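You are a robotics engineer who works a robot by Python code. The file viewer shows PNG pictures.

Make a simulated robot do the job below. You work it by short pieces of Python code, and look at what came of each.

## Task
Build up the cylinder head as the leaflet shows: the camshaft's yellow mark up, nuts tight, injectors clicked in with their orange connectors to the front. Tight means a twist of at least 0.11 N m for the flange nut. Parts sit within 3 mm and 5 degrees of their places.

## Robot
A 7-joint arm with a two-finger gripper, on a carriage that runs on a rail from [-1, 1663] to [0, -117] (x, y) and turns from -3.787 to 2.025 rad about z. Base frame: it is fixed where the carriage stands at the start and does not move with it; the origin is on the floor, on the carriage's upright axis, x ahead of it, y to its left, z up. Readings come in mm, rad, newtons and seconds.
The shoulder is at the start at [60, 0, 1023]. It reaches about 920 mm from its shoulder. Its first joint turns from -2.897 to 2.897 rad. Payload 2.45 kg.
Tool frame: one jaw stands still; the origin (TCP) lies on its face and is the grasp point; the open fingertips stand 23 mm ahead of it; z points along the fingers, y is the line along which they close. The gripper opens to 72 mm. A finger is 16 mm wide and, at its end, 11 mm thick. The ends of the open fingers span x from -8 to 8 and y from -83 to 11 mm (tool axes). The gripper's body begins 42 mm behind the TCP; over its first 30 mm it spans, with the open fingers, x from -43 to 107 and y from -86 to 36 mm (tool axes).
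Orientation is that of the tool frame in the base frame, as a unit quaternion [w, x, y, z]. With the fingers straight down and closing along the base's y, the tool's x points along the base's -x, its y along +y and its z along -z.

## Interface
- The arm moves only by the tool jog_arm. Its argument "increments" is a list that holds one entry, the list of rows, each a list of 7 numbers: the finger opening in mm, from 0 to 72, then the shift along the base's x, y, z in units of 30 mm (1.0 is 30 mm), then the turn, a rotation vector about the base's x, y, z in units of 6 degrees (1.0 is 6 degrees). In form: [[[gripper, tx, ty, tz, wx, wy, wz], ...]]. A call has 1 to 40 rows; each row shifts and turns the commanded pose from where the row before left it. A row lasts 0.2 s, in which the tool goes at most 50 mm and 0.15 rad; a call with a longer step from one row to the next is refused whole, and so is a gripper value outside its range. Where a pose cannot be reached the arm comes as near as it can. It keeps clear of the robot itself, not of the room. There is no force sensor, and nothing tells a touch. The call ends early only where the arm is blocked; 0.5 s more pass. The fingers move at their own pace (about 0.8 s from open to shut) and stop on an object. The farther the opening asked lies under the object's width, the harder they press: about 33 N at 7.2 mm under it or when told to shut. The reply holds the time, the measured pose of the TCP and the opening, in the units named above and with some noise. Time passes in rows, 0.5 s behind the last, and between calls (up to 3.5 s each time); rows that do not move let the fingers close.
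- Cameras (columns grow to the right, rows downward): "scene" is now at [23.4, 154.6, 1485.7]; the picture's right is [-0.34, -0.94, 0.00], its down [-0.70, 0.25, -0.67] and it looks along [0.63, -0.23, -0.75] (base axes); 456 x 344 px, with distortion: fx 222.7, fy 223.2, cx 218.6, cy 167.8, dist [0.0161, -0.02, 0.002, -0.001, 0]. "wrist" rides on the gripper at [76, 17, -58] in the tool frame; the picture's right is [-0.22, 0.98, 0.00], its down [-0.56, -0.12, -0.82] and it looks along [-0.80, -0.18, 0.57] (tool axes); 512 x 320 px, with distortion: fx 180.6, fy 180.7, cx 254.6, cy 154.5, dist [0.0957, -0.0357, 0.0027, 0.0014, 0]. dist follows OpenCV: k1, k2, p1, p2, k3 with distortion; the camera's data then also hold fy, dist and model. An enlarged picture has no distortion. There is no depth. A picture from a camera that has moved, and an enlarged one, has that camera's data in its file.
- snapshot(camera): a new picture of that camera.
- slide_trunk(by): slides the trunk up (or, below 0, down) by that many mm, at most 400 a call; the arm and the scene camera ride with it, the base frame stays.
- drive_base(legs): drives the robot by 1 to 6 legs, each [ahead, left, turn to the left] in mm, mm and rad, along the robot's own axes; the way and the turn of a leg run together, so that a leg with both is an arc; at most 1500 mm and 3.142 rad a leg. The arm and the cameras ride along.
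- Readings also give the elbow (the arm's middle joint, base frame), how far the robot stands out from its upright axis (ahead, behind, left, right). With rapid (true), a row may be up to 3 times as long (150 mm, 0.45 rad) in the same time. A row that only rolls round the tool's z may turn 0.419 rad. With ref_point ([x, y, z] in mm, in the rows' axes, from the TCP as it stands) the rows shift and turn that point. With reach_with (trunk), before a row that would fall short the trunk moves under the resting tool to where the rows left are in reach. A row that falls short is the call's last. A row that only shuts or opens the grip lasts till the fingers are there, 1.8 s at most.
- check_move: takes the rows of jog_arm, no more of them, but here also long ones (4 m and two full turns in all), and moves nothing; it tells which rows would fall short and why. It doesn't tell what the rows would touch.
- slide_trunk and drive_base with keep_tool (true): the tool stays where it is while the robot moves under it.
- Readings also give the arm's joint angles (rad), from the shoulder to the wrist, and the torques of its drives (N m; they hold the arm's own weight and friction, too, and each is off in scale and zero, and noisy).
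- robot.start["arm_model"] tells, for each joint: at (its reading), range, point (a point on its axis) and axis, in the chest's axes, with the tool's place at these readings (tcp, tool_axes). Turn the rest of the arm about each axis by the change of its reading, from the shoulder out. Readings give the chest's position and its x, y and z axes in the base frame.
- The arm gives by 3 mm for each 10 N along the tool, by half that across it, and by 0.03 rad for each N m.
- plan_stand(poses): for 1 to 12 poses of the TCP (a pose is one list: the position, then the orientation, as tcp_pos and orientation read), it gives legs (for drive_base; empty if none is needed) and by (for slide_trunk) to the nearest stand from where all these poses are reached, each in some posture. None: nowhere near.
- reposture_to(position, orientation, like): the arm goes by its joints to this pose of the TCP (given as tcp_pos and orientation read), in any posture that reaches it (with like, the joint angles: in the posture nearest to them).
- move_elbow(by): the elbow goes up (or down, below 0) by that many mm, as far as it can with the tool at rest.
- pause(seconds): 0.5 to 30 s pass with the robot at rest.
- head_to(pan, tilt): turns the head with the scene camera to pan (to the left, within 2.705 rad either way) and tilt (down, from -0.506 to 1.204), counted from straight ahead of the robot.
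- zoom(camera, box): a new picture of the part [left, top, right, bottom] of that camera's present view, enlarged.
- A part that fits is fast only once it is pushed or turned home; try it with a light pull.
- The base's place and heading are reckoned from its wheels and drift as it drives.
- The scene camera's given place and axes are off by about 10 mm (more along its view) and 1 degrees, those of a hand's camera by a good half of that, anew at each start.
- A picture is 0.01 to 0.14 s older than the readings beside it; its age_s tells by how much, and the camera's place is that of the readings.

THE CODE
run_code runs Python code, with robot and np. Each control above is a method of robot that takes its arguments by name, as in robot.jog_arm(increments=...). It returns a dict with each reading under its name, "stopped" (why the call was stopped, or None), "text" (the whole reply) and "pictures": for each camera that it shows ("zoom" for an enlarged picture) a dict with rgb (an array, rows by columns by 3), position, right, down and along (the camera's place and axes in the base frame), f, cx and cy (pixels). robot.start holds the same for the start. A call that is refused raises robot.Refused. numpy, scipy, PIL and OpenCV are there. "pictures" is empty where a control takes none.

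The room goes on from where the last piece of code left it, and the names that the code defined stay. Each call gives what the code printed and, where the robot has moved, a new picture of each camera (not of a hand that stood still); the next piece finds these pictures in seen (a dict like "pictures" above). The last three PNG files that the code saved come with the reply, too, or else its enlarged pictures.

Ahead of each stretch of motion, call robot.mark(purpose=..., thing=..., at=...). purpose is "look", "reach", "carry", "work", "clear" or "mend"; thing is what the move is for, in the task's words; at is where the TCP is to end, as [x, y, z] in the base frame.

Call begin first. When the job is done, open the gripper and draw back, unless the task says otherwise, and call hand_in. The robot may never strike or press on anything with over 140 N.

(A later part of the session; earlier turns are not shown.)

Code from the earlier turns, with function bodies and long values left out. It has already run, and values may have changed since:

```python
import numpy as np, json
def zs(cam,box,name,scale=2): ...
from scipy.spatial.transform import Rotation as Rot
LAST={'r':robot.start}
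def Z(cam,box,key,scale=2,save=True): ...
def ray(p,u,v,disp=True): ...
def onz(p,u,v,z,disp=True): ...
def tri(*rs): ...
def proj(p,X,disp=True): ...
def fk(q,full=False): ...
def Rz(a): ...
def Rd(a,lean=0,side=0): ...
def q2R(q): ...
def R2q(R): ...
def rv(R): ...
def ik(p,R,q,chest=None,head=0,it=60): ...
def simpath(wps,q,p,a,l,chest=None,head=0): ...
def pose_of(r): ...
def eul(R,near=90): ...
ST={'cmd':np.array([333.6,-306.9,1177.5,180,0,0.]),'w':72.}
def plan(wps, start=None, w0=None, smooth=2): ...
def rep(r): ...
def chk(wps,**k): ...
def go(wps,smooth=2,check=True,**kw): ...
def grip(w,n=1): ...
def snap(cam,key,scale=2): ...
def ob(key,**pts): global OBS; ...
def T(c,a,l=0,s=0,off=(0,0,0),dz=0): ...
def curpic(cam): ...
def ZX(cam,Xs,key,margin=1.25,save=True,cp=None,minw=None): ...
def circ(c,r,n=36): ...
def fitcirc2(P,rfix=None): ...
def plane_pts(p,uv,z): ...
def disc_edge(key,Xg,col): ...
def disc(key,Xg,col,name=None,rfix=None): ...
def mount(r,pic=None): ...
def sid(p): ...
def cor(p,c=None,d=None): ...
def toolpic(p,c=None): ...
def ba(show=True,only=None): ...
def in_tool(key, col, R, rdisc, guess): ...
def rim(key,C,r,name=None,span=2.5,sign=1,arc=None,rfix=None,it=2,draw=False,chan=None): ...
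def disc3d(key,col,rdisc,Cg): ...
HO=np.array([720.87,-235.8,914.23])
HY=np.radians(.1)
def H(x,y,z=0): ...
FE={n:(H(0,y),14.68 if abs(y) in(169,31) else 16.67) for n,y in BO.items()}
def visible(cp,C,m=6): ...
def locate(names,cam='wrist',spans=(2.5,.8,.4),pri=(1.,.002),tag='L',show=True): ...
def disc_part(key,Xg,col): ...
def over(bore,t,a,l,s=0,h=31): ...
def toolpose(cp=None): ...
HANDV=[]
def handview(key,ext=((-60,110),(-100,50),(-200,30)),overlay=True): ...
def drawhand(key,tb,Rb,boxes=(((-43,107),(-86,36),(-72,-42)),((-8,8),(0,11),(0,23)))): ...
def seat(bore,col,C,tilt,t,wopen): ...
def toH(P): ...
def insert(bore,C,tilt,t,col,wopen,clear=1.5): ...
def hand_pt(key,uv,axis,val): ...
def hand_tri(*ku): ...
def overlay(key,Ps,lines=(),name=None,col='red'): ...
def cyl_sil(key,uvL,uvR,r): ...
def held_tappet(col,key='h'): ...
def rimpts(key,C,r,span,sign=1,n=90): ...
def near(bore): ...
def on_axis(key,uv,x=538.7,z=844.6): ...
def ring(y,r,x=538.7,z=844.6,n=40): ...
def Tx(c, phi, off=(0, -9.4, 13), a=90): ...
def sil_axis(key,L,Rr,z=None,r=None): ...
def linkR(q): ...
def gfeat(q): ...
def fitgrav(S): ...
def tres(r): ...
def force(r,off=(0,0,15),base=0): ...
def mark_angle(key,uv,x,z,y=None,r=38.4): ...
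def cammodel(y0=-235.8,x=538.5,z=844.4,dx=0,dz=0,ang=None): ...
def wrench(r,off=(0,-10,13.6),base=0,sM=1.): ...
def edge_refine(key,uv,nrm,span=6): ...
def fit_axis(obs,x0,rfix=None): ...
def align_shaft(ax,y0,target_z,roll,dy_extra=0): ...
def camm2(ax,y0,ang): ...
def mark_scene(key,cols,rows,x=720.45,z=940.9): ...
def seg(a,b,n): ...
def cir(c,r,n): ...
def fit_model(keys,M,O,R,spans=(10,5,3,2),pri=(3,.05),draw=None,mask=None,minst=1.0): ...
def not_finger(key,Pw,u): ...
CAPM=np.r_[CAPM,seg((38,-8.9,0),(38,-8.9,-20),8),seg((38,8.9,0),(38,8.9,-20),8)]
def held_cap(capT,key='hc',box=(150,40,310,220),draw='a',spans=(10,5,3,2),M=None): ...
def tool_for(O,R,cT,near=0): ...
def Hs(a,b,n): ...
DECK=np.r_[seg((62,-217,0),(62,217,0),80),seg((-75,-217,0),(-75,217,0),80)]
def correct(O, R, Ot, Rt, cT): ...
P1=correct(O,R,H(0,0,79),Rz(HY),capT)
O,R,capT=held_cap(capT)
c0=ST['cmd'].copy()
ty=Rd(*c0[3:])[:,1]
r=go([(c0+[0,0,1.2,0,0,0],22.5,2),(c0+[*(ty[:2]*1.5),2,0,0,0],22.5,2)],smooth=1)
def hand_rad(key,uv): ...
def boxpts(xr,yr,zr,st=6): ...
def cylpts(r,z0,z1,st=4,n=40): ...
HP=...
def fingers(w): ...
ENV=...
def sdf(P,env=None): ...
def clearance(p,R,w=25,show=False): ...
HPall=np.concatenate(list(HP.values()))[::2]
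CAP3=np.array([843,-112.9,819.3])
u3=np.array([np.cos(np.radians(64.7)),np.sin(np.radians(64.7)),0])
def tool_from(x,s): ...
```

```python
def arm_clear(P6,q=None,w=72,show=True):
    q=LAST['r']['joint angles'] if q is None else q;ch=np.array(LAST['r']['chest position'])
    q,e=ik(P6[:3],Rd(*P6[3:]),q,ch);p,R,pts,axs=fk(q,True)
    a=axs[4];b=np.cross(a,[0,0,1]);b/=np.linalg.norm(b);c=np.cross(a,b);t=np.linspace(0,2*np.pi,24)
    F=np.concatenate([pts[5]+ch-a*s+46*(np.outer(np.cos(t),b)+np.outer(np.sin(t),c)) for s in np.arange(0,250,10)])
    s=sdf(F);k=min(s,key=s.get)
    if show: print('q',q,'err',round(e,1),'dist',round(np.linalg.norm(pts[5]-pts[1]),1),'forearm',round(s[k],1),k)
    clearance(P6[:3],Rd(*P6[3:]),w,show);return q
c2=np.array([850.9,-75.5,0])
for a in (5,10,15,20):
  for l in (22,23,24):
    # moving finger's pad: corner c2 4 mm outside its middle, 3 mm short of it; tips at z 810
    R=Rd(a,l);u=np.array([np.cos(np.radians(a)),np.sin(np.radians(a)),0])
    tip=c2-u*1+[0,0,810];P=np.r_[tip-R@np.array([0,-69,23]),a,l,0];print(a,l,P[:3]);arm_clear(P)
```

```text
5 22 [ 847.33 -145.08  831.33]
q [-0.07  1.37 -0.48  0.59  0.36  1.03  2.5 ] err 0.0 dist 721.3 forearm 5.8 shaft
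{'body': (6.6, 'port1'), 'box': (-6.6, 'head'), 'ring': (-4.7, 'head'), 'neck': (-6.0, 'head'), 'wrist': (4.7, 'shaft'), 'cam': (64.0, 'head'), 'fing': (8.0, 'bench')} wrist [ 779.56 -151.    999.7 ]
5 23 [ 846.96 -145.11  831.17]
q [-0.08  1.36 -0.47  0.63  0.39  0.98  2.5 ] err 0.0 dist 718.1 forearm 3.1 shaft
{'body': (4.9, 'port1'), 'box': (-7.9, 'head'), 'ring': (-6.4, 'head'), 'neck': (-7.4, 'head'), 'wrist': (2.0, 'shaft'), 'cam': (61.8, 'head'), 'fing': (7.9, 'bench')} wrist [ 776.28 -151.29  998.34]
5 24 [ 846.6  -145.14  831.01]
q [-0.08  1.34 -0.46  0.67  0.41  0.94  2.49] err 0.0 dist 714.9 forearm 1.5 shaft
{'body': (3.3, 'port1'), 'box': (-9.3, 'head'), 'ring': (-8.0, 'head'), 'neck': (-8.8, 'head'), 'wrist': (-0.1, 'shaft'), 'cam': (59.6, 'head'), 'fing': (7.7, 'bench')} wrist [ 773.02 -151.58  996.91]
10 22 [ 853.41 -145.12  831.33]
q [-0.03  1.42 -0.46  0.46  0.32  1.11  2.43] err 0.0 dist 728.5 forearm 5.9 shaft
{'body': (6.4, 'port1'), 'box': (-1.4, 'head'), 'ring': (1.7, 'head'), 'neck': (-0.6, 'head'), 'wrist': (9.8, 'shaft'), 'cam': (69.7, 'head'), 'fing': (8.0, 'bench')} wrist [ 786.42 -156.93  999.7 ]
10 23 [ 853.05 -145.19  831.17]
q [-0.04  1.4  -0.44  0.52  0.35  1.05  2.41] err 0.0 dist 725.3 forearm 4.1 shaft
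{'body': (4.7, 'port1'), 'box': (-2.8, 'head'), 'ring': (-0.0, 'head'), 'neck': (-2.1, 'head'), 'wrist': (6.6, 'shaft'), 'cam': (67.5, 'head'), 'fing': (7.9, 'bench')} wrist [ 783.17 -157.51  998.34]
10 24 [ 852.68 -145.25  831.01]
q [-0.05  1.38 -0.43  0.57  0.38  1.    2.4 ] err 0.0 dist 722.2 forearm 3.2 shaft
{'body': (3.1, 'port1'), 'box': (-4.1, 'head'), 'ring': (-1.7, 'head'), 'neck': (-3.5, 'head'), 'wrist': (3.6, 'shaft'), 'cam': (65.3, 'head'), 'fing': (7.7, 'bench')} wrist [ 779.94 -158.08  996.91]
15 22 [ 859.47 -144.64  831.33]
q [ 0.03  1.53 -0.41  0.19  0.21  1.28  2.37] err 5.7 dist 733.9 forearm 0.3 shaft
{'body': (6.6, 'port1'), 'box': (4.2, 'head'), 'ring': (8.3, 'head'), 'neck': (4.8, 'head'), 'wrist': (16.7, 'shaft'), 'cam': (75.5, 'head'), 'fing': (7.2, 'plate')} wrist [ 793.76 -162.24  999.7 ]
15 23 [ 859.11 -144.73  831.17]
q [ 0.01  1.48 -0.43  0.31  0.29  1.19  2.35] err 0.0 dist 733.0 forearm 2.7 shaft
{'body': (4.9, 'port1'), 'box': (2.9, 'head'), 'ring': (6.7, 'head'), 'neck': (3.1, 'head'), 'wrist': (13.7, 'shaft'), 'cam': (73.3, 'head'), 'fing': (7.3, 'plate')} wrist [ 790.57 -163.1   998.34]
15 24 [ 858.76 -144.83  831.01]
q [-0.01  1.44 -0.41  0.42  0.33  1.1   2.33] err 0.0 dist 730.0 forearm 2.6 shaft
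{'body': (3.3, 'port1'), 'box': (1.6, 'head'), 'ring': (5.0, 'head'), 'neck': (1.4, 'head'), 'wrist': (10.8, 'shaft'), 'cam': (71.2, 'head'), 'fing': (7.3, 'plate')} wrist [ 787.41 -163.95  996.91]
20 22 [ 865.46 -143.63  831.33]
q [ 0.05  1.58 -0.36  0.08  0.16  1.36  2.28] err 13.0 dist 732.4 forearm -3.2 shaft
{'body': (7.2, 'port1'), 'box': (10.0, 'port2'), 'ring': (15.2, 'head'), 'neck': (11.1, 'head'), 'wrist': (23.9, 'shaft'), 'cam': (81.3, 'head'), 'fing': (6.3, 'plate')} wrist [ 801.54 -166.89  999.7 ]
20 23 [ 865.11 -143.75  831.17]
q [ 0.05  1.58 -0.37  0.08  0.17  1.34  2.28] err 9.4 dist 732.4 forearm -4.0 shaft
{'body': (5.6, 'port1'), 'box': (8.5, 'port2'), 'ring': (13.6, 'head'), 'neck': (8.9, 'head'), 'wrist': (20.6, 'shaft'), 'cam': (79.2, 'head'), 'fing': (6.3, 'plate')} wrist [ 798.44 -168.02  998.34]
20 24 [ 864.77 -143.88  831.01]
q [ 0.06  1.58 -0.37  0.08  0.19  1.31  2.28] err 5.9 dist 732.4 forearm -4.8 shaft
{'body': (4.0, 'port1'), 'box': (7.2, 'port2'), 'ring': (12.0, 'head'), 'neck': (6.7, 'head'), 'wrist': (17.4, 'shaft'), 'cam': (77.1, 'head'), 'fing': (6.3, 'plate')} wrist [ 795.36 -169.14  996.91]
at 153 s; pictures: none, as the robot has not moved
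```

```python
HP['neck']=np.r_[cylpts(34,-125,-98,4),cylpts(38,-150,-130,6)]
ENV['shaft']=((709,733),(-450,0),(929,953.5))
def sdf(P,env=None):
    out={}
    for k,b in (env or ENV).items():
        if k.startswith('port'):
            d=np.c_[np.hypot(P[:,1]-np.mean(b[1]),P[:,2]-864)-23,P[:,0]-788];out[k]=(np.linalg.norm(np.maximum(d,0),axis=1)+np.minimum(d.max(1),0)).min();continue
        b=np.array(b);d=np.abs(P-b.mean(1))-(b[:,1]-b[:,0])/2;out[k]=(np.linalg.norm(np.maximum(d,0),axis=1)+np.minimum(d.max(1),0)).min()
    n=np.array([-0.874,0,0.486]);d=(P-[883,0,801])@n;out['leaflet']=np.where(P[:,1]>18,d,np.hypot(np.maximum(d,0),18-P[:,1])).min()
    return out
HPall=np.concatenate(list(HP.values()))
sh=np.array(LAST['r']['chest position'])+[60,0,0];out=[]
for a in (0,5,10,15,20,25):
  for w in (46,56,72):
    for po in (0,5):
      u=np.array([np.cos(np.radians(a)),np.sin(np.radians(a)),0])
      for l in np.arange(18,32,.2):
        R=Rd(a,l);p=c2+u*po+[0,0,812]-R@np.array([0,-(w-3),23])
        if np.linalg.norm(p-181.6*R[:,2]-sh)<=731:
            s=sdf(HPall@R.T+p);k=min(s,key=s.get);out.append((round(s[k],1),k,a,w,po,round(l,1),p.round(1)));break
for o in sorted(out,key=lambda o:-o[0])[:12]: print(o)
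print(tri(ray(cor('w4rear'),826,493),ray(cor('w3'),440,36)))
```

```text
(np.float64(5.4), 'head', 15, 72, 5, np.float64(25.6), array([ 864. , -143.4,  832.7]))
(np.float64(3.7), 'head', 20, 72, 5, np.float64(28.6), array([ 868.9, -142.4,  832.2]))
(np.float64(3.3), 'head', 15, 56, 5, np.float64(24.0), array([ 860.4, -127.8,  833. ]))
(np.float64(3.1), 'head', 10, 72, 5, np.float64(23.0), array([ 859. , -144.1,  833.2]))
(np.float64(2.6), 'head', 15, 72, 0, np.float64(24.0), array([ 859.7, -144.6,  833. ]))
(np.float64(2.0), 'head', 15, 46, 5, np.float64(23.0), array([ 858.2, -118.1,  833.2]))
(np.float64(1.7), 'head', 10, 56, 5, np.float64(22.0), array([ 856.5, -128.3,  833.3]))
(np.float64(1.6), 'head', 20, 56, 5, np.float64(26.2), array([ 864.2, -127.1,  832.6]))
(np.float64(1.5), 'head', 20, 72, 0, np.float64(26.8), array([ 864.8, -143.9,  832.5]))
(np.float64(0.8), 'head', 5, 72, 5, np.float64(21.0), array([ 853.7, -144.5,  833.5]))
(np.float64(0.8), 'head', 10, 46, 5, np.float64(21.4), array([ 855. , -118.4,  833.4]))
(np.float64(0.5), 'head', 5, 56, 5, np.float64(20.2), array([ 852.6, -128.6,  833.6]))
(array([787.47, -85.14, 862.94]), [1.65, 1.65])
at 153 s; pictures: none, as the robot has not moved
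```

```python
A3,L3=14.5,25.2
u=np.array([np.cos(np.radians(A3)),np.sin(np.radians(A3)),0]);Pf=np.r_[c2+u*5+[0,0,812]-Rd(A3,L3)@np.array([0,-69,23]),A3,L3,0];print(Pf);arm_clear(Pf)
c0=ST['cmd'].copy()
W=[c0+[0,0,40,0,0,0],np.array([775,-200,1035,7,22,0]),Pf+[-22,-5,165,0,0,0],Pf+[-8,0,115,0,0,0],Pf+[-3.5,0,80,0,0,0]]
for P in W[2:]+[Pf+[-1,0,40,0,0,0],Pf+[0,0,20,0,0,0]]: print(P[:3]);arm_clear(P)
robot.mark(purpose='reach',thing='bearing cap',at=list(Pf[:3]))
wps=[(W[0],22.5,18),(W[1],72,35),(W[2],72,30),(W[3],72,20),(W[4],72,15)]
print(chk(wps+[(Pf,72,10)]))
```

```text
[ 863.54 -143.5   832.81   14.5    25.2     0.  ]
q [-0.    1.45 -0.42  0.39  0.34  1.1   2.35] err 0.0 dist 731.2 forearm 10.7 shaft
{'body': (7.7, 'head'), 'box': (5.3, 'head'), 'ring': (8.2, 'head'), 'neck': (6.0, 'head'), 'wrist': (21.0, 'shaft'), 'cam': (74.1, 'head'), 'fing': (9.6, 'bench')} wrist [ 788.68 -162.86  997.13]
[ 841.54 -148.5   997.81]
q [-0.03  1.15 -0.42  0.57  0.25  1.26  2.28] err 0.0 dist 722.1 forearm 155.0 pedM
{'body': (77.3, 'studL'), 'box': (74.8, 'pedM'), 'ring': (96.5, 'pedM'), 'neck': (114.2, 'pedM'), 'wrist': (152.1, 'pedM'), 'cam': (153.1, 'pedM'), 'fing': (68.2, 'studL')} wrist [ 766.68 -167.86 1162.13]
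[ 855.54 -143.5   947.81]
q [-0.02  1.26 -0.42  0.47  0.27  1.24  2.31] err 0.0 dist 727.8 forearm 110.7 pedM
{'body': (59.6, 'studL'), 'box': (57.9, 'head'), 'ring': (74.1, 'pedM'), 'neck': (80.7, 'pedM'), 'wrist': (105.3, 'pedM'), 'cam': (133.1, 'pedM'), 'fing': (52.1, 'head')} wrist [ 780.68 -162.86 1112.13]
[ 860.04 -143.5   912.81]
q [-0.01  1.32 -0.42  0.45  0.29  1.19  2.32] err 0.0 dist 729.0 forearm 81.1 pedM
{'body': (35.2, 'head'), 'box': (26.9, 'head'), 'ring': (51.2, 'head'), 'neck': (65.3, 'shaft'), 'wrist': (73.1, 'pedM'), 'cam': (114.0, 'head'), 'fing': (41.0, 'head')} wrist [ 785.18 -162.86 1077.13]
[ 862.54 -143.5   872.81]
q [-0.01  1.38 -0.42  0.43  0.32  1.14  2.33] err 0.0 dist 729.7 forearm 47.3 shaft
{'body': (17.4, 'head'), 'box': (9.2, 'head'), 'ring': (20.1, 'head'), 'neck': (34.0, 'head'), 'wrist': (42.0, 'pedM'), 'cam': (90.1, 'head'), 'fing': (32.5, 'head')} wrist [ 787.68 -162.86 1037.13]
[ 863.54 -143.5   852.81]
q [-0.01  1.42 -0.42  0.4   0.33  1.12  2.34] err 0.0 dist 730.7 forearm 28.5 shaft
{'body': (10.1, 'head'), 'box': (5.3, 'head'), 'ring': (12.8, 'head'), 'neck': (16.2, 'head'), 'wrist': (30.2, 'shaft'), 'cam': (82.3, 'head'), 'fing': (24.9, 'bolt')} wrist [ 788.68 -162.86 1017.13]
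('every row is in reach', 26)
at 153 s; pictures: scene, wrist
```

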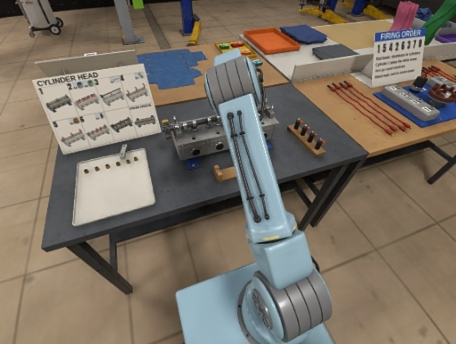

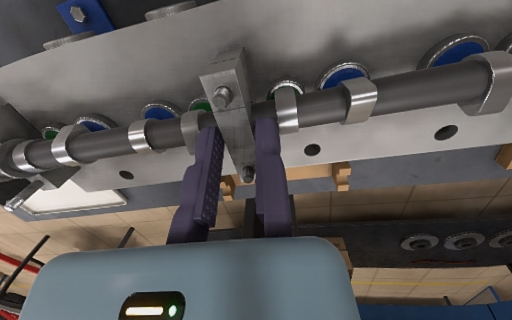

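```python
r=go(wps,smooth=2);print(force(r))
snap('wrist','w30');tb,Rb=toolpose();print(tb,eul(Rb))
cp=curpic('wrist');ZX('wrist',np.r_[circ(CAP3+u3*30,25),circ(CAP3-u3*30,25)],'w30z',cp=cp,save=False)
O3,R3,n,e=fit_model(['w30z'],CAPM,CAP3,Rz(np.radians(64.7)),draw='a',mask=not_finger,pri=(2,np.array([.003,.003,.03])));print(O3,np.degrees(Rot.from_matrix(R3).as_euler('ZYX')),n,e)
Z('wrist',[60,90,460,240],'w30h',save=False);overlay('w30h',np.r_[DECK[:80,:3]@Rz(HY).T+HO,DECK[:80,:3]@Rz(HY).T+HO-[0,0,83.4]],name='b')
```

```text
t 156.5 meas [ 860.1 -141.6  913.7] [14.2  25.19  0.25] err [ 0.06  1.9   0.89 -0.3  -0.01  0.25] w 71.6 stop None
   q [-0.016, 1.311, -0.419, 0.463, 0.29, 1.189, 2.327] tau [1.23, -31.4, -1.65, -8.12, 0.2, -0.05, 0.07] chest [-0.4, -114.7, 1025.4]
(array([1.  , 0.39, 0.09]), 0.6)
[ 859.67 -142.06  913.89] [14.12 25.14  0.21]
[ 842.36 -113.2   819.98] [64.6   0.05  0.08] [127] 0.6666390360075809
at 156 s; pictures: scene, wrist, w30.png, a.png, b.png
```

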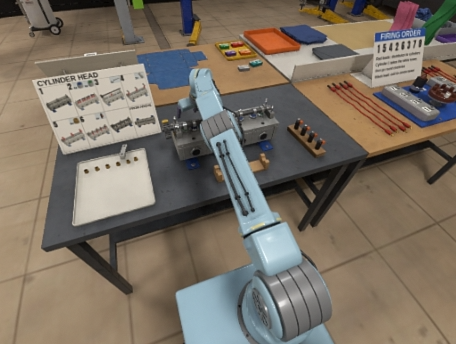

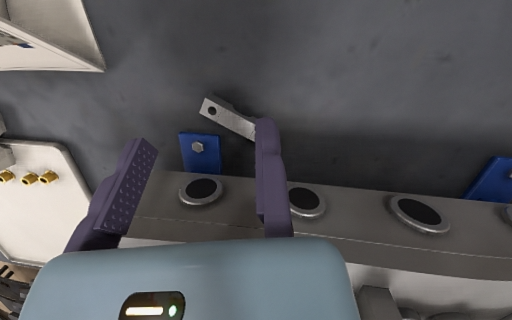

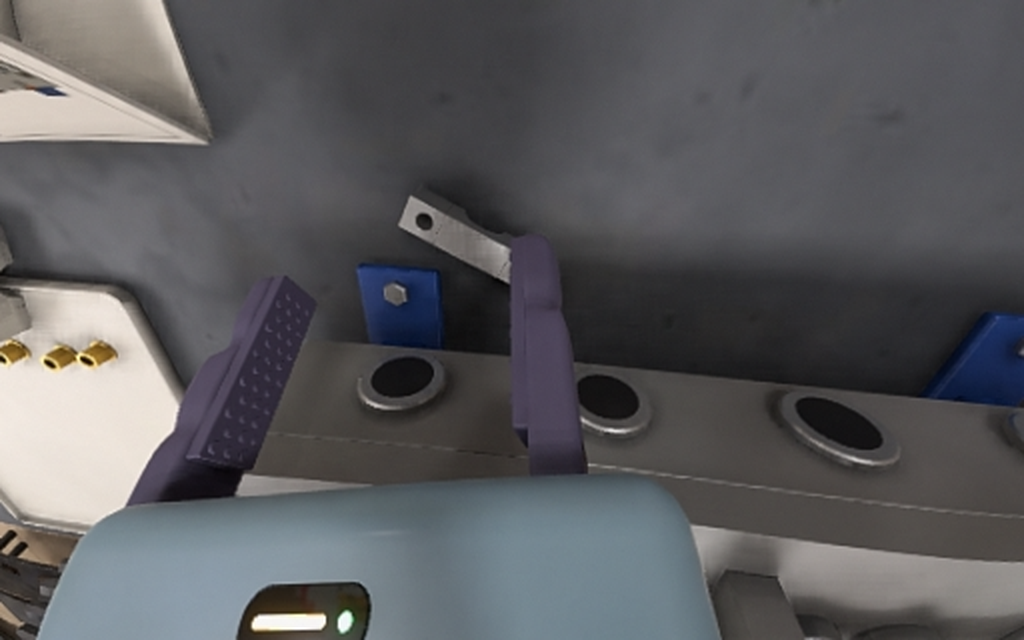

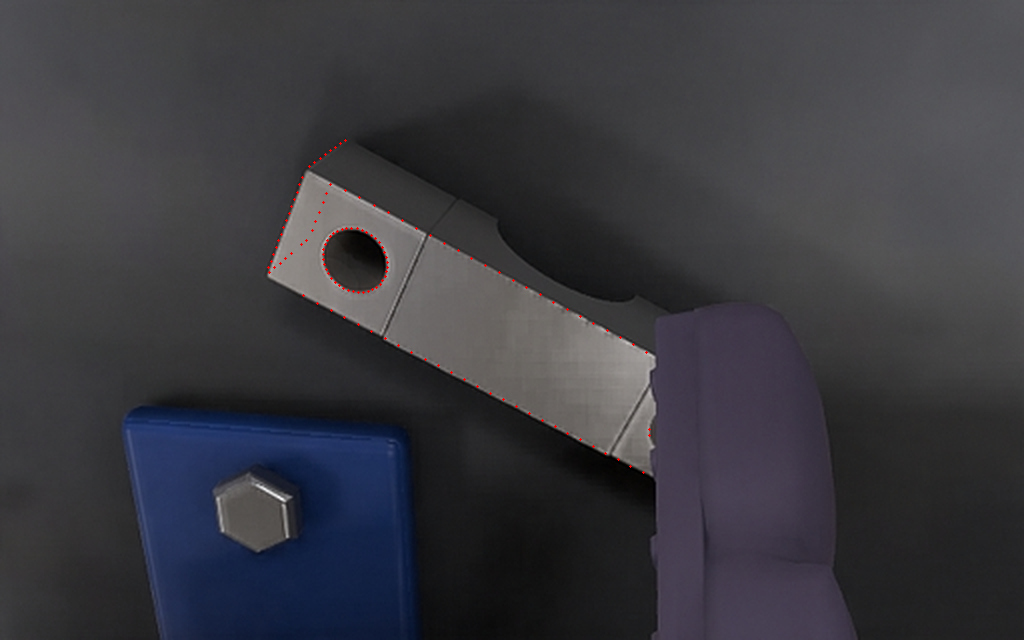

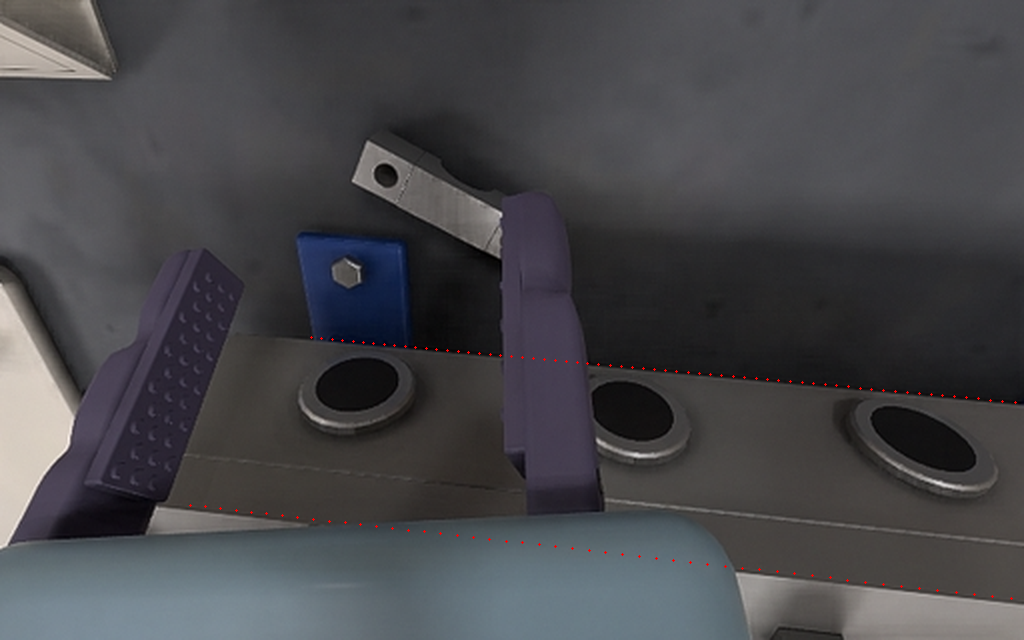

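```python
Pf2=Pf+[.3,-1,-.7,0,0,0]
for d,v in (([-1,0,42],14),([0,0,17],8),([0,0,0],5)):
    r=go([(Pf2+[*d,0,0,0],72,v)],smooth=1);F=force(r,(0,0,-60));print(F)
    if np.linalg.norm(F[0])>4.5: print('touch');break
snap('wrist','w31');tb,Rb=toolpose();print(tb,eul(Rb))
Z('wrist',[100,80,330,220],'w31z',save=False)
O3,R3,n,e=fit_model(['w31z'],CAPM[:154],O3,R3,draw='a',mask=not_finger,pri=(2,np.array([.003,.003,.03])));print(O3,np.degrees(Rot.from_matrix(R3).as_euler('ZYX')),n,e)
print('corners in tool',[Rb.T@(O3+R3@np.array([38,y,-5])-tb) for y in(9,-9)])
```

```text
t 157.5 meas [ 861.1 -144.3  875.2] [14.22 25.17  0.12] err [-1.74  0.2   1.09 -0.28 -0.03  0.12] w 71.6 stop None
   q [-0.009, 1.372, -0.408, 0.44, 0.307, 1.138, 2.335] tau [1.05, -32.35, -1.29, -8.39, 0.37, -0.18, 0.04] chest [-0.4, -114.8, 1025.5]
(array([-0.17, -0.13, -0.46]), 1.3)
t 158.5 meas [ 861.7 -143.5  849.8] [14.22 25.17  0.12] err [-2.14  1.    0.69 -0.28 -0.03  0.12] w 71.6 stop None
   q [-0.007, 1.407, -0.4, 0.436, 0.321, 1.1, 2.342] tau [1.19, -32.73, -0.57, -8.14, 0.35, -0.21, 0.05] chest [-0.2, -114.7, 1025.4]
(array([-0.36, -0.21, -0.32]), 3.4)
t 159.8 meas [ 862.7 -143.   833.2] [14.22 25.17  0.12] err [-1.14  1.5   1.09 -0.28 -0.03  0.12] w 71.6 stop None
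   q [-0.002, 1.44, -0.396, 0.412, 0.326, 1.086, 2.349] tau [0.7, -32.21, -0.92, -7.99, 0.28, -0.14, 0.07] chest [-0.5, -114.7, 1025.5]
(array([ 0.33, -0.28,  0.11]), 1.6)
[ 864.01 -143.22  832.46] [14.13 25.15  0.15]
[ 843.49 -113.32  819.49] [64.69  0.12  0.09] [130] 0.4355900873178546
corners in tool [array([ -3.52, -69.02,  18.46]), array([  9.05, -57.57,  24.36])]
at 160 s; pictures: scene, wrist, w31.png, a.png
```

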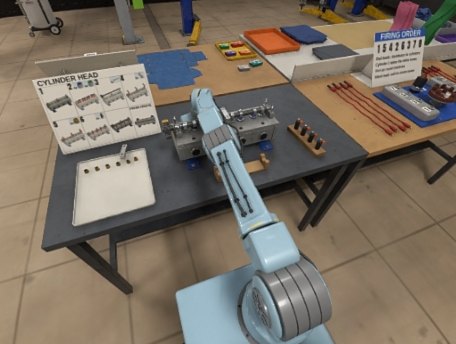

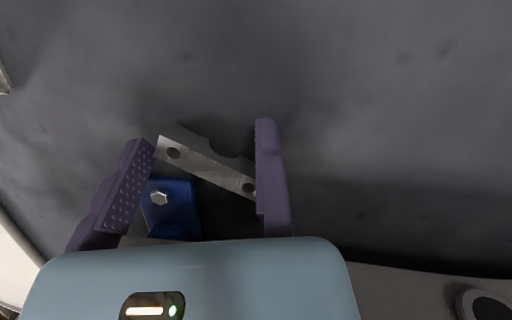

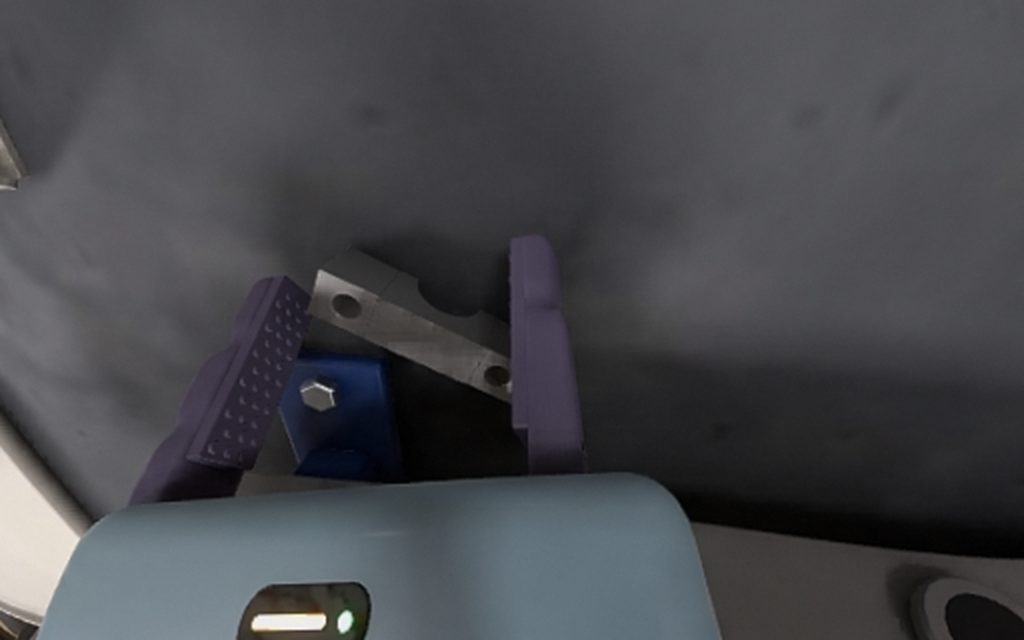

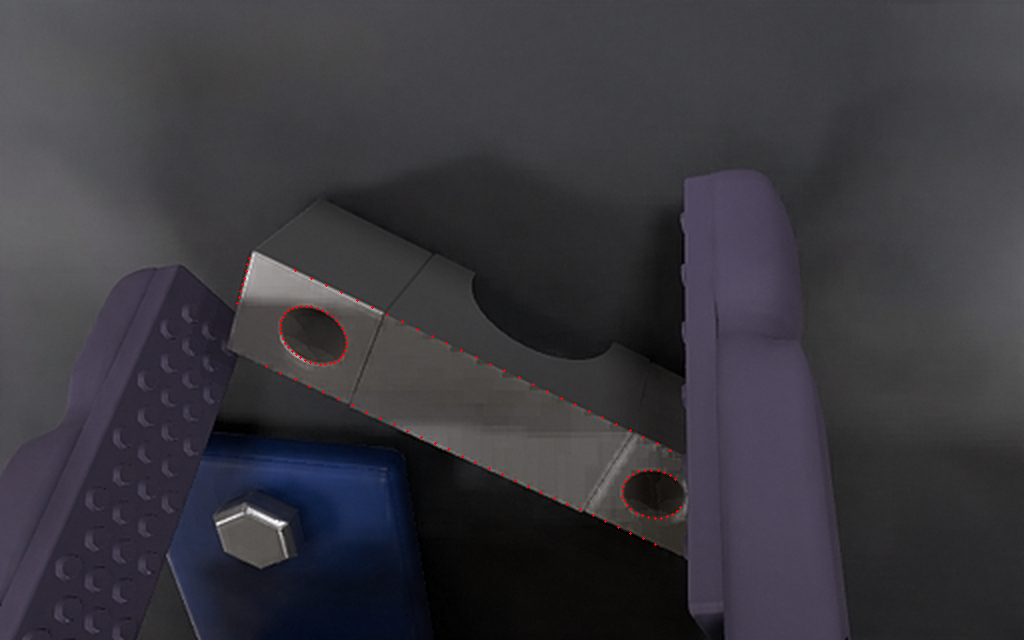

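```python
BIAS=ST['cmd'][:3]-Pf[:3]
def pose_for_M(M,a,w,dist=730):
    for l in np.arange(18,34,.05):
        R=Rd(a,l);p=np.array(M)-R@np.array([0,-w,23])
        if np.linalg.norm(p-181.6*R[:,2]-sh)<=dist: return np.r_[p,a,l,0]
M0=Pf[:3]+Rd(A3,L3)@np.array([0,-72,23]);print(M0)
wps=[]
for i in range(1,9):
    s=i/8;M=M0+np.array([.40,-.915,0])*(4+40*s)*min(1,i/1.5);w=72-3.2*i;a=14.5-7*s
    P=pose_for_M(M,a,w,731-1.5*s);print(i,P,w,round(clearance(P[:3],Rd(*P[3:]),w),1));wps.append((P+[*BIAS,0,0,0],w,20))
arm_clear(P,w=w);print(chk(wps,smooth=1))
```

```text
[854.99 -71.34 812.  ]
1 [ 863.99 -146.03  832.77   13.62   25.45    0.  ] 68.8 5.5
2 [ 865.25 -150.36  832.68   12.75   25.95    0.  ] 65.6 5.7
3 [ 865.55 -151.87  832.66   11.88   26.05    0.  ] 62.4 5.6
4 [ 865.92 -153.35  832.64   11.     26.2     0.  ] 59.2 5.5
5 [ 866.38 -154.8   832.61   10.12   26.35    0.  ] 56.0 5.6
6 [ 866.93 -156.22  832.57    9.25   26.55    0.  ] 52.8 5.6
7 [ 867.55 -157.61  832.53    8.38   26.8     0.  ] 49.599999999999994 5.7
8 [ 868.28 -158.97  832.48    7.5    27.05    0.  ] 46.4 5.7
q [-0.    1.44 -0.42  0.43  0.35  1.01  2.48] err 0.0 dist 729.7 forearm 7.9 shaft
{'body': (17.0, 'port1'), 'box': (6.9, 'port2'), 'ring': (9.8, 'head'), 'neck': (5.7, 'head'), 'wrist': (18.1, 'shaft'), 'cam': (74.9, 'head'), 'fing': (9.4, 'bench')} wrist [ 786.4  -169.75  994.22]
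('every row is in reach', 8)
at 160 s; pictures: scene, wrist
```

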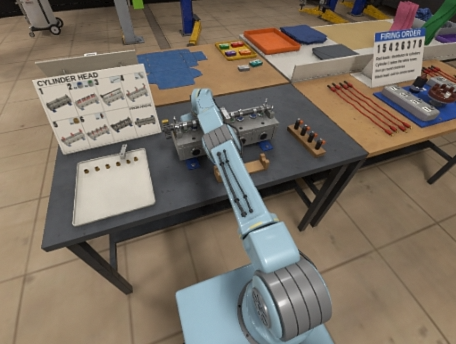

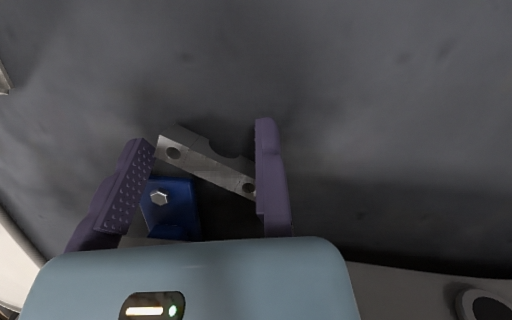

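```python
robot.mark(purpose='work',thing='bearing cap',at=list(wps[-1][0][:3]))
r=go(wps,smooth=1);print(force(r,(0,0,-60)))
tb,Rb=toolpose();print(tb,eul(Rb))
Z('wrist',[100,80,330,220],'w32z')
```

```text
t 161.7 meas [ 867.4 -159.3  833.5] [ 7.52 26.88  0.09] err [-1.18  0.67  1.72  0.02 -0.17  0.09] w 46.0 stop None
   q [-0.003, 1.426, -0.419, 0.459, 0.353, 1.002, 2.468] tau [1.37, -31.76, -1.75, -7.57, 0.22, -0.25, 0.07] chest [-0.5, -114.8, 1025.4]
(array([0.23, 0.6 , 0.62]), 1.4)
[ 867.75 -158.98  833.59] [ 7.45 26.88  0.19]
at 162 s; pictures: scene, wrist, w32z.png
```

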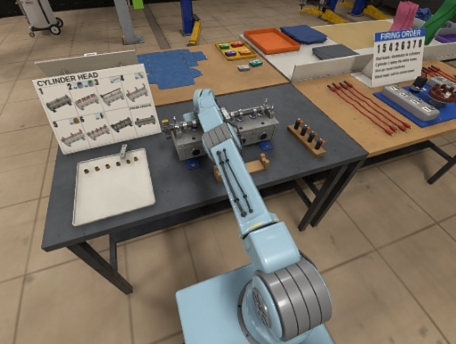

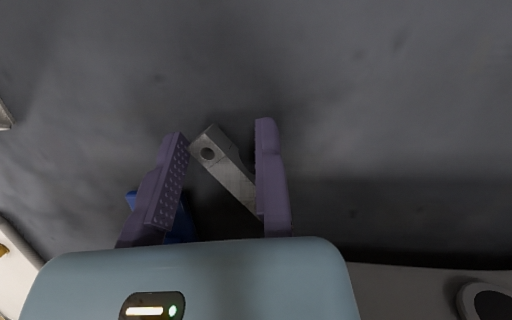

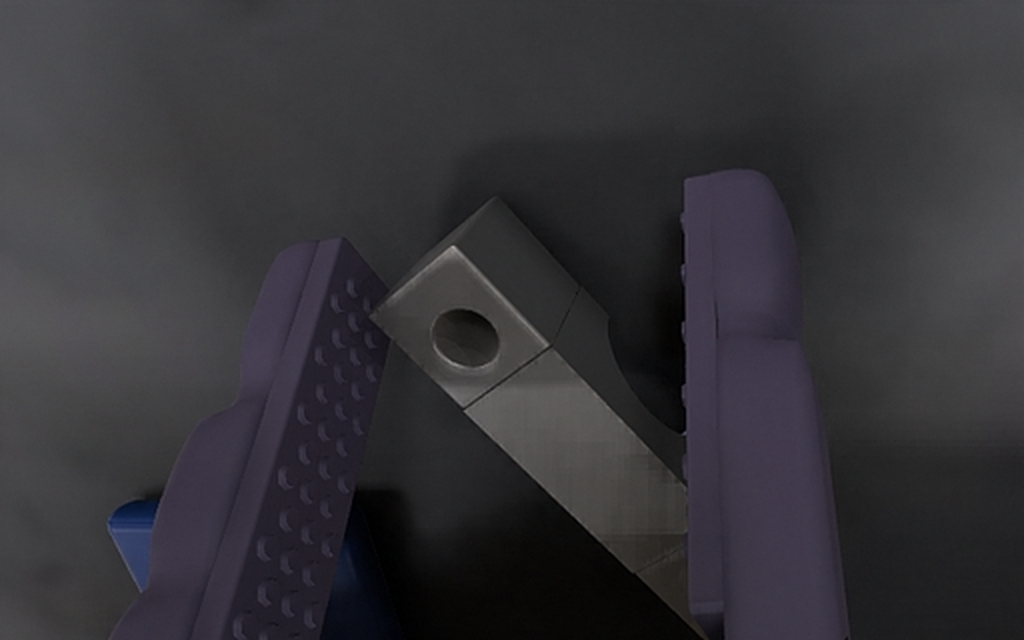

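```python
def cap_guess(key,hole,far_side_pt,corner):
    p=cor(key);h=onz(p,*hole,819.4);d=onz(p,*corner,819.4)-onz(p,*far_side_pt,819.4);d/=np.linalg.norm(d)
    return h-27*d,Rz(np.arctan2(d[1],d[0]))
Og,Rg=cap_guess('w32z',(464,339),(686,484),(453,246))
O3,R3,n,e=fit_model(['w32z'],CAPM[:154],Og,Rg,draw='a',mask=not_finger,pri=(2,np.array([.003,.003,.03])));print(O3,np.degrees(Rot.from_matrix(R3).as_euler('ZYX')),n,e)
print('corners',[O3+R3@np.array([38,y,0]) for y in(9,-9)],[Rb.T@(O3+R3@np.array([38,y,-4])-tb) for y in(9,-9)])
```

```text
[ 842.56 -141.58  820.62] [35.14  0.09  0.08] [104] 0.4156271780951015
corners [array([ 868.46, -112.34,  820.57]), array([ 878.82, -127.06,  820.55])] [array([ -1.68, -46.09,  18.38]), array([  5.77, -30.14,  22.13])]
at 162 s; pictures: a.png
```

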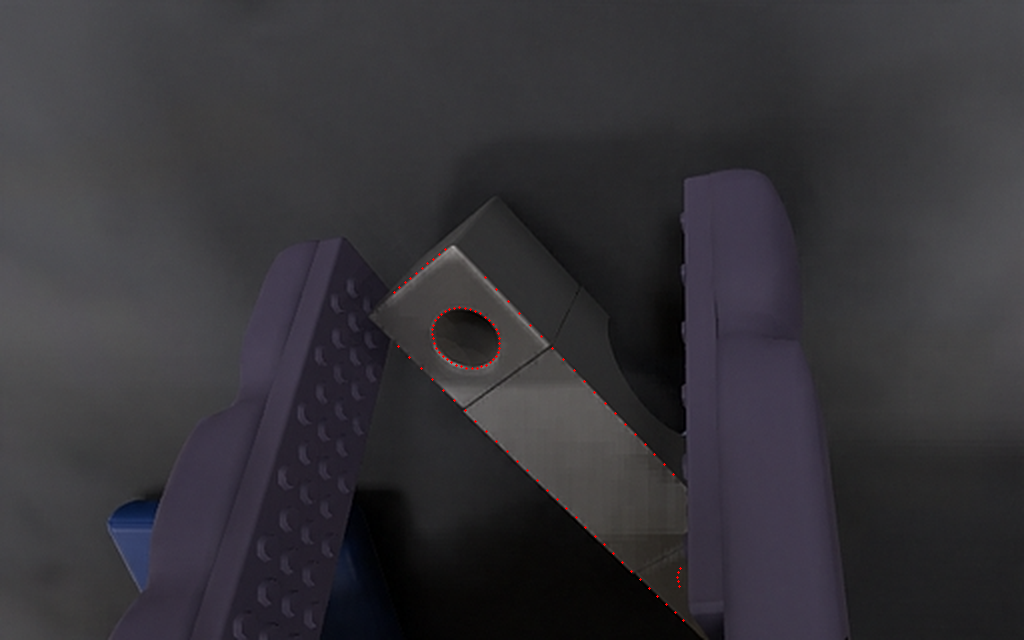

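```python
M1=wps[-1][0][:3]-BIAS+Rd(*wps[-1][0][3:])@np.array([0,-46.4,23]);print(M1)
wps2=[]
for i in range(1,5):
    s=i/4;M=M1+np.array([.48,-.877,0])*20*s+[0,0,1*s];w=46.4-4.6*i;a=7.5+3*s
    P=pose_for_M(M,a,w,730);print(i,P,round(w,1),round(clearance(P[:3],Rd(*P[3:]),w),1));wps2.append((P+[*BIAS,0,0,0],w,20))
arm_clear(P,w=w);print(chk(wps2,smooth=1))
u=np.array([np.cos(np.radians(15)),np.sin(np.radians(15)),0])
P=pose_for_M(np.array([843.5,-150,811.5])+u*31,15,10,731);print(P);arm_clear(P,w=28);
```

```text
[ 872.59 -111.6   812.  ]
1 [ 870.39 -158.89  832.6     8.25   27.75    0.  ] 41.8 6.2
2 [ 872.35 -158.84  832.7     9.     28.55    0.  ] 37.2 6.6
3 [ 874.2  -158.8   832.8     9.75   29.35    0.  ] 32.6 6.7
4 [ 875.93 -158.78  832.89   10.5    30.15    0.  ] 28.0 6.7
q [ 0.01  1.45 -0.38  0.42  0.38  0.96  2.41] err 0.0 dist 730.2 forearm 4.0 shaft
{'body': (16.6, 'port1'), 'box': (11.0, 'port2'), 'ring': (14.1, 'head'), 'neck': (6.7, 'head'), 'wrist': (13.8, 'pedM'), 'cam': (76.7, 'head'), 'fing': (10.0, 'bench')} wrist [ 786.25 -175.4   989.92]
('every row is in reach', 4)
[ 866.07 -154.31  832.06   15.     26.65    0.  ]
q [ 0.02  1.45 -0.38  0.39  0.34  1.07  2.32] err 0.0 dist 731.1 forearm 7.9 shaft
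{'body': (8.1, 'head'), 'box': (6.0, 'port2'), 'ring': (9.0, 'head'), 'neck': (5.5, 'head'), 'wrist': (15.6, 'pedM'), 'cam': (73.7, 'head'), 'fing': (8.9, 'bench')} wrist [ 787.39 -175.39  994.36]
at 162 s; pictures: scene, wrist
```

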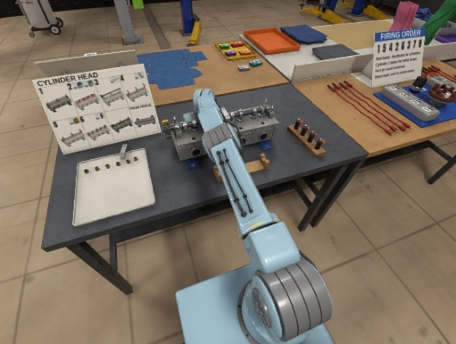

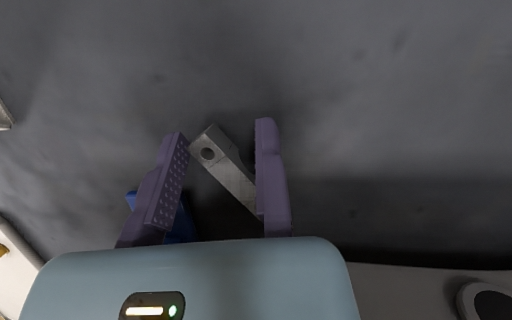

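```python
robot.mark(purpose='work',thing='bearing cap',at=list(wps2[-1][0][:3]))
r=go(wps2,smooth=1);print(force(r,(0,0,-60)))
tb,Rb=toolpose();print(tb,eul(Rb))
Z('wrist',[140,90,320,230],'w33z')
```

```text
t 162.9 meas [ 875.2 -159.8  834.3] [10.43 30.4   0.14] err [-1.03 -0.02  2.11 -0.07  0.25  0.14] w 28.3 stop None
   q [0.012, 1.426, -0.372, 0.464, 0.391, 0.929, 2.402] tau [0.35, -31.98, -1.1, -7.84, 0.29, -0.34, -0.03] chest [-0.6, -114.7, 1025.5]
(array([-1.27, -0.33,  1.01]), 3.8)
[ 875.3  -159.62  833.25] [10.37 30.44 -0.03]
at 163 s; pictures: scene, wrist, w33z.png
```

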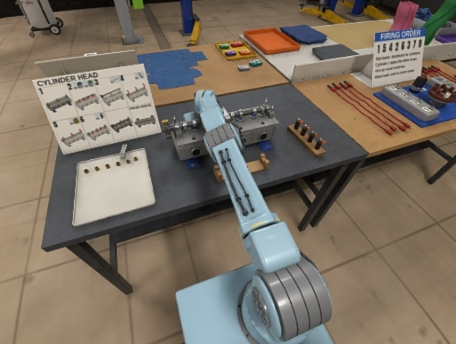

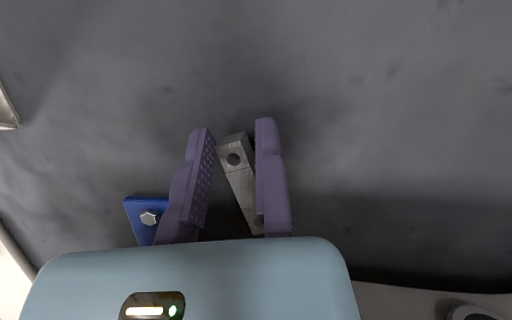

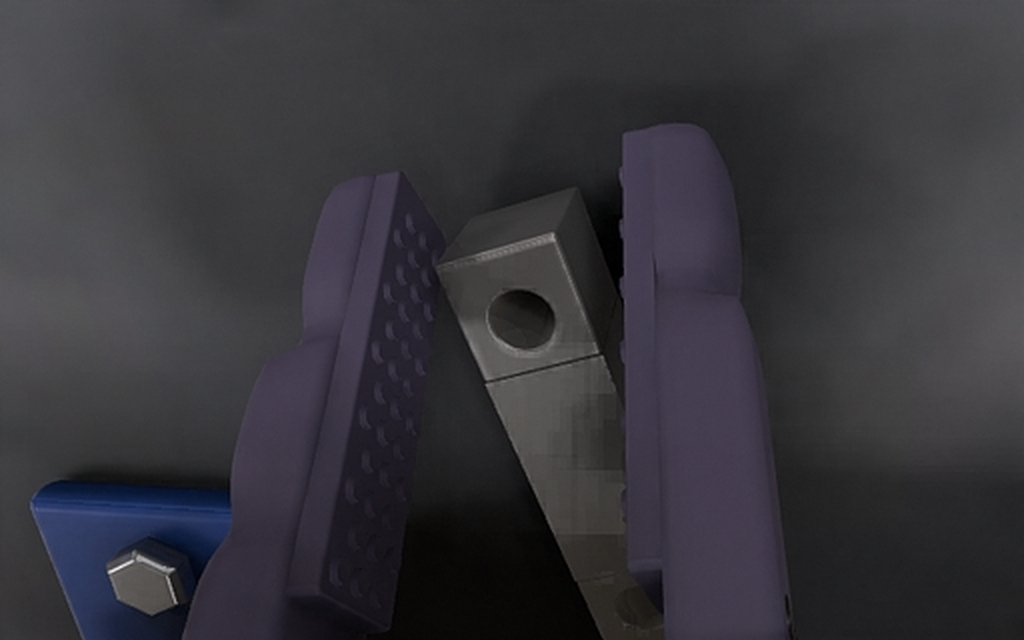

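```python
Og,Rg=cap_guess('w33z',(520,320),(622,400),(555,234))
O3,R3,n,e=fit_model(['w33z'],CAPM,Og,Rg,draw='a',mask=not_finger,pri=(2,np.array([.003,.003,.03])));h3=np.degrees(np.arctan2(R3[1,0],R3[0,0]));print(O3,h3,n,e)
err=np.r_[tb,eul(Rb)]-ST['cmd'];print(err)
u=R3[:,0].copy();u[2]=0
for s in (30,31,32,33):
    P=pose_for_M(np.r_[O3[:2],811.5]+u*s,h3,9,731);print(s,P);arm_clear(P,w=28)
```

```text
[ 841.78 -151.18  819.11] 17.83311009785469 [132] 0.4244490391016249
[-0.93  0.16  1.06 -0.13  0.29 -0.03]
30 [ 863.45 -153.67  832.15   17.83   26.15    0.  ]
q [ 0.03  1.45 -0.36  0.38  0.33  1.09  2.26] err 0.0 dist 731.3 forearm 8.4 shaft
{'body': (3.0, 'head'), 'box': (4.4, 'head'), 'ring': (7.5, 'head'), 'neck': (4.5, 'head'), 'wrist': (13.5, 'pedM'), 'cam': (72.4, 'head'), 'fing': (9.0, 'bench')} wrist [ 787.26 -178.18  995.16]
31 [ 864.3  -153.39  832.09   17.83   26.45    0.  ]
q [ 0.03  1.45 -0.36  0.38  0.33  1.09  2.26] err 0.0 dist 731.4 forearm 8.0 shaft
{'body': (3.6, 'head'), 'box': (4.9, 'port2'), 'ring': (8.0, 'head'), 'neck': (4.7, 'head'), 'wrist': (13.4, 'pedM'), 'cam': (72.6, 'head'), 'fing': (8.9, 'bench')} wrist [ 787.3  -178.16  994.68]
32 [ 865.13 -153.12  832.03   17.83   26.8     0.  ]
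q [ 0.03  1.45 -0.36  0.38  0.34  1.08  2.26] err 0.0 dist 731.3 forearm 7.5 shaft
{'body': (4.0, 'head'), 'box': (5.2, 'port2'), 'ring': (8.4, 'head'), 'neck': (4.9, 'head'), 'wrist': (13.3, 'pedM'), 'cam': (72.8, 'head'), 'fing': (8.9, 'bench')} wrist [ 787.18 -178.2   994.12]
33 [ 865.98 -152.85  831.97   17.83   27.1     0.  ]
q [ 0.03  1.46 -0.36  0.38  0.34  1.07  2.26] err 0.0 dist 731.4 forearm 7.2 shaft
{'body': (4.5, 'head'), 'box': (5.6, 'port2'), 'ring': (8.9, 'head'), 'neck': (5.3, 'head'), 'wrist': (13.3, 'pedM'), 'cam': (73.0, 'head'), 'fing': (8.9, 'bench')} wrist [ 787.23 -178.19  993.64]
at 163 s; pictures: a.png
```

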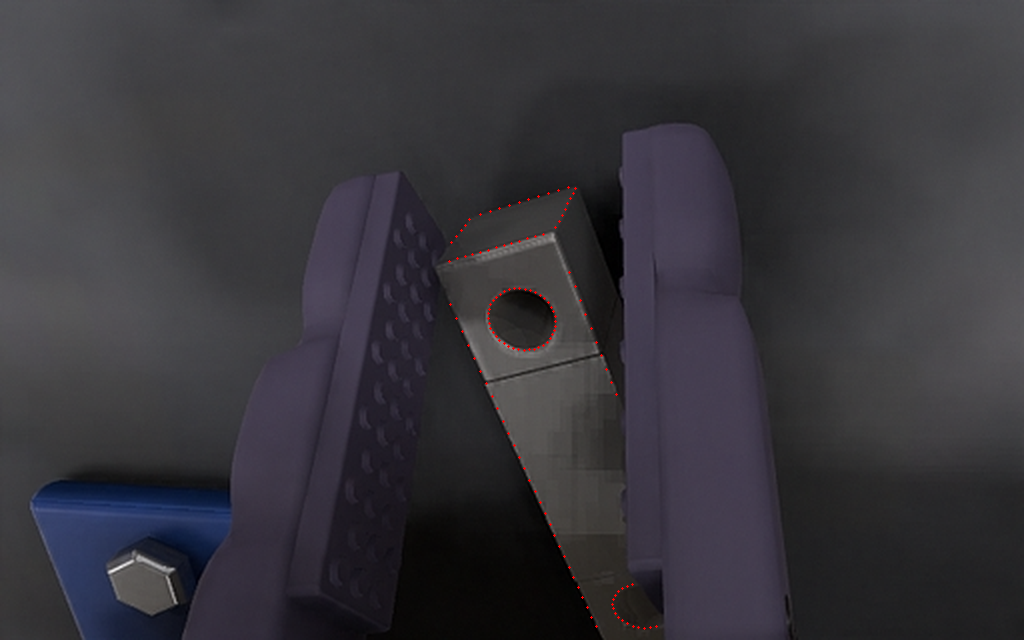

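```python
Pg=pose_for_M(np.r_[O3[:2],811.3]+u*32.3,16.5,10.5,731);print(Pg);arm_clear(Pg,w=31)
B=np.array([.8,-.3,-.9,0,0,0])
robot.mark(purpose='reach',thing='bearing cap',at=list(Pg[:3]))
c0=ST['cmd'].copy()
r=go([(c0+[0,1,0,0,0,0],32,4),(Pg+B,32,4)],smooth=1);F=force(r,(0,0,-60));print(F)
assert np.linalg.norm(F[0])<4.5
c0=ST['cmd'].copy();ty=Rd(*c0[3:])[:,1]
r=go([(c0+[*(-ty*.7),0,0,0],8,1),(c0+[*(-ty*1.3),0,0,0],8,1)],smooth=1);print(force(r))
tb,Rb=toolpose();Rg=Rz(np.radians(16.5));capT=(Rb.T@(O3-tb),Rb.T@Rg)
O,R,capT=held_cap(capT,box=(150,95,310,235))
```

```text
[ 865.59 -154.3   831.84   16.5    26.75    0.  ]
q [ 0.02  1.45 -0.37  0.38  0.34  1.07  2.29] err 0.0 dist 731.3 forearm 7.5 shaft
{'body': (5.9, 'head'), 'box': (5.5, 'port2'), 'ring': (8.7, 'head'), 'neck': (5.1, 'head'), 'wrist': (14.1, 'pedM'), 'cam': (73.1, 'head'), 'fing': (8.7, 'bench')} wrist [ 787.22 -177.51  994.  ]
t 164.2 meas [ 864.6 -154.3  832.5] [16.82 26.77 -0.1 ] err [-1.79  0.3   1.56  0.32  0.02 -0.1 ] w 32.7 stop None
   q [0.021, 1.429, -0.358, 0.44, 0.349, 1.042, 2.274] tau [1.28, -31.29, -1.45, -8.9, 0.21, -0.1, 0.18] chest [-0.2, -114.8, 1025.4]
(array([ 0.7 ,  0.5 , -0.09]), 3.8)
t 165.2 meas [ 864.4 -153.7  832.6] [16.82 26.77 -0.1 ] err [-1.62 -0.35  1.66  0.32  0.02 -0.1 ] w 16.9 stop None
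   q [0.019, 1.433, -0.36, 0.433, 0.347, 1.045, 2.278] tau [0.77, -31.14, -1.45, -7.9, 0.19, 0.02, 0.03] chest [-0.4, -114.7, 1025.4]
(array([1.24, 0.2 , 0.7 ]), 2.1)
cap in tool [-25.06  -8.72   1.59] pitch 27.18 | world [ 842.29 -152.04  819.32] [17.06  0.44 -0.23] [108] 0.41
at 165 s; pictures: scene, wrist, a.png
```

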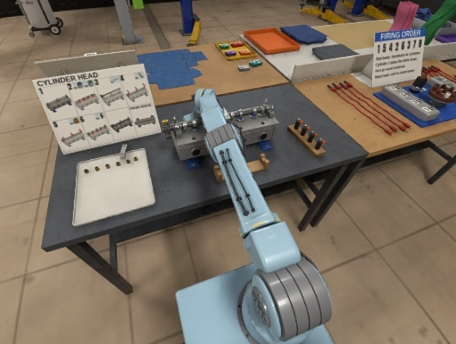

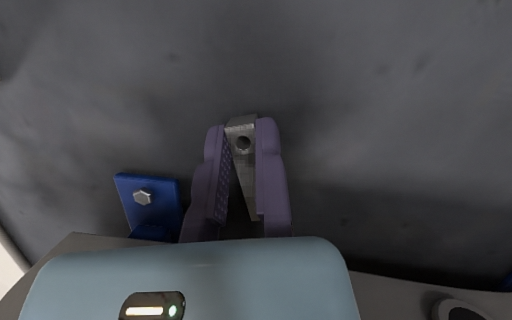

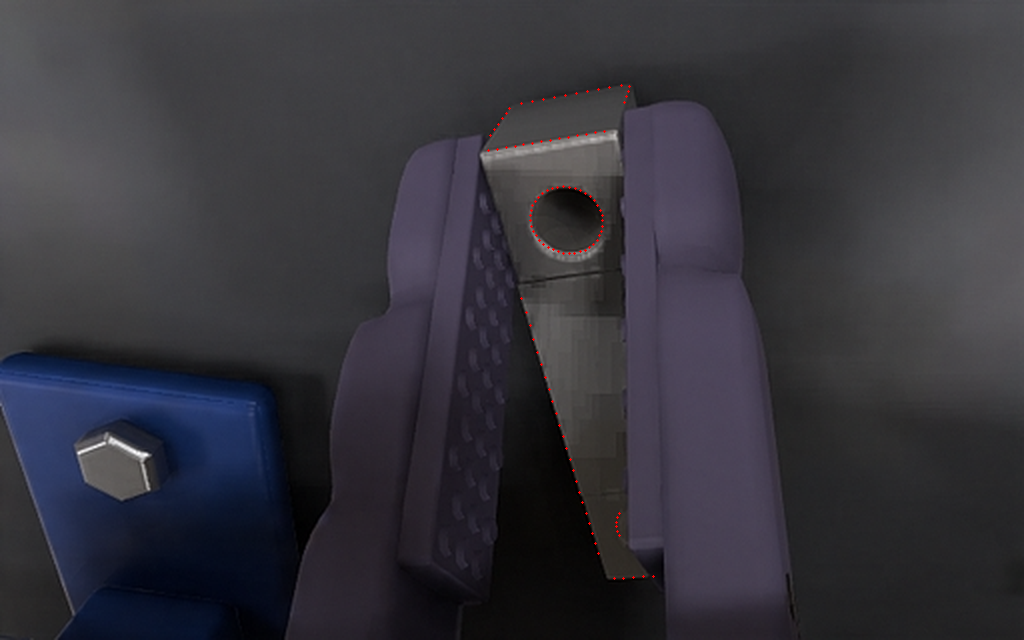

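```python
Pc=tool_for(H(0,-200,80.5),Rz(HY),capT);print(Pc)
robot.mark(purpose='carry',thing='bearing cap',at=list(Pc[:3]-[0,0,33]))
c0=ST['cmd'].copy()
wps=[(c0+[0,0,22,0,0,0],None,8),(c0+[-1,0,45,0,0,0],None,14),(c0+[-4,0,85,0,0,0],None,20),(c0+[-11,0,135,0,0,0],None,25),(c0+[-40,-25,200,-3,0,0],None,30),([765,-400,1045,2,27,0],None,42),(Pc+[0,0,22,0,0,0],None,22),(Pc,None,11)]
print(chk(wps))
r=go(wps,smooth=2);print(force(r))
locate(['inj2','inj3','inj4','sRf','sMb','sMf'],spans=(2.5,.8,.6,.4))
O,R,capT=held_cap(capT,box=(150,95,310,235));print(toH(O))
Z('wrist',[60,20,400,235],'w34b',save=False)
overlay('w34b',np.r_[DECK[:,:3]@Rz(HY).T+HO,[H(38,y-200,z) for y in(9,-9) for z in(0,27)],circ(*FE['inj4']),seg((-75,-217.5,0),(62,-217.5,0),30)[:,:3]@Rz(HY).T+HO],name='b')
```

```text
[ 742.76 -444.62 1007.56   -0.26   27.18    0.2 ]
('every row is in reach', 26)
t 170.9 meas [ 741.1 -445.1 1008.6] [-0.22 27.07  0.41] err [-1.66 -0.48  1.04  0.04 -0.11  0.2 ] w 16.9 stop None
   q [0.363, 1.018, -0.394, 0.833, 0.37, 1.161, 2.028] tau [0.74, -30.08, -1.45, -8.27, 0.53, -0.1, 0.0] chest [-0.4, -114.7, 1025.4]
(array([-0.73, -0.08, -0.29]), 3.0)
locate [-0.15 -0.03 -0.59] [-0.06 -0.09  0.1 ] {'inj2': 0, 'inj3': 90, 'inj4': 50, 'sRf': 0, 'sMb': 57, 'sMf': 52}
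cap in tool [-25.    -8.55   1.56] pitch 26.83 | world [ 720.32 -434.36  993.67] [ 0.04 -0.1   0.48] [107] 0.58
[  -0.9  -198.56   79.44]
at 171 s; pictures: scene, wrist, a.png, b.png
```

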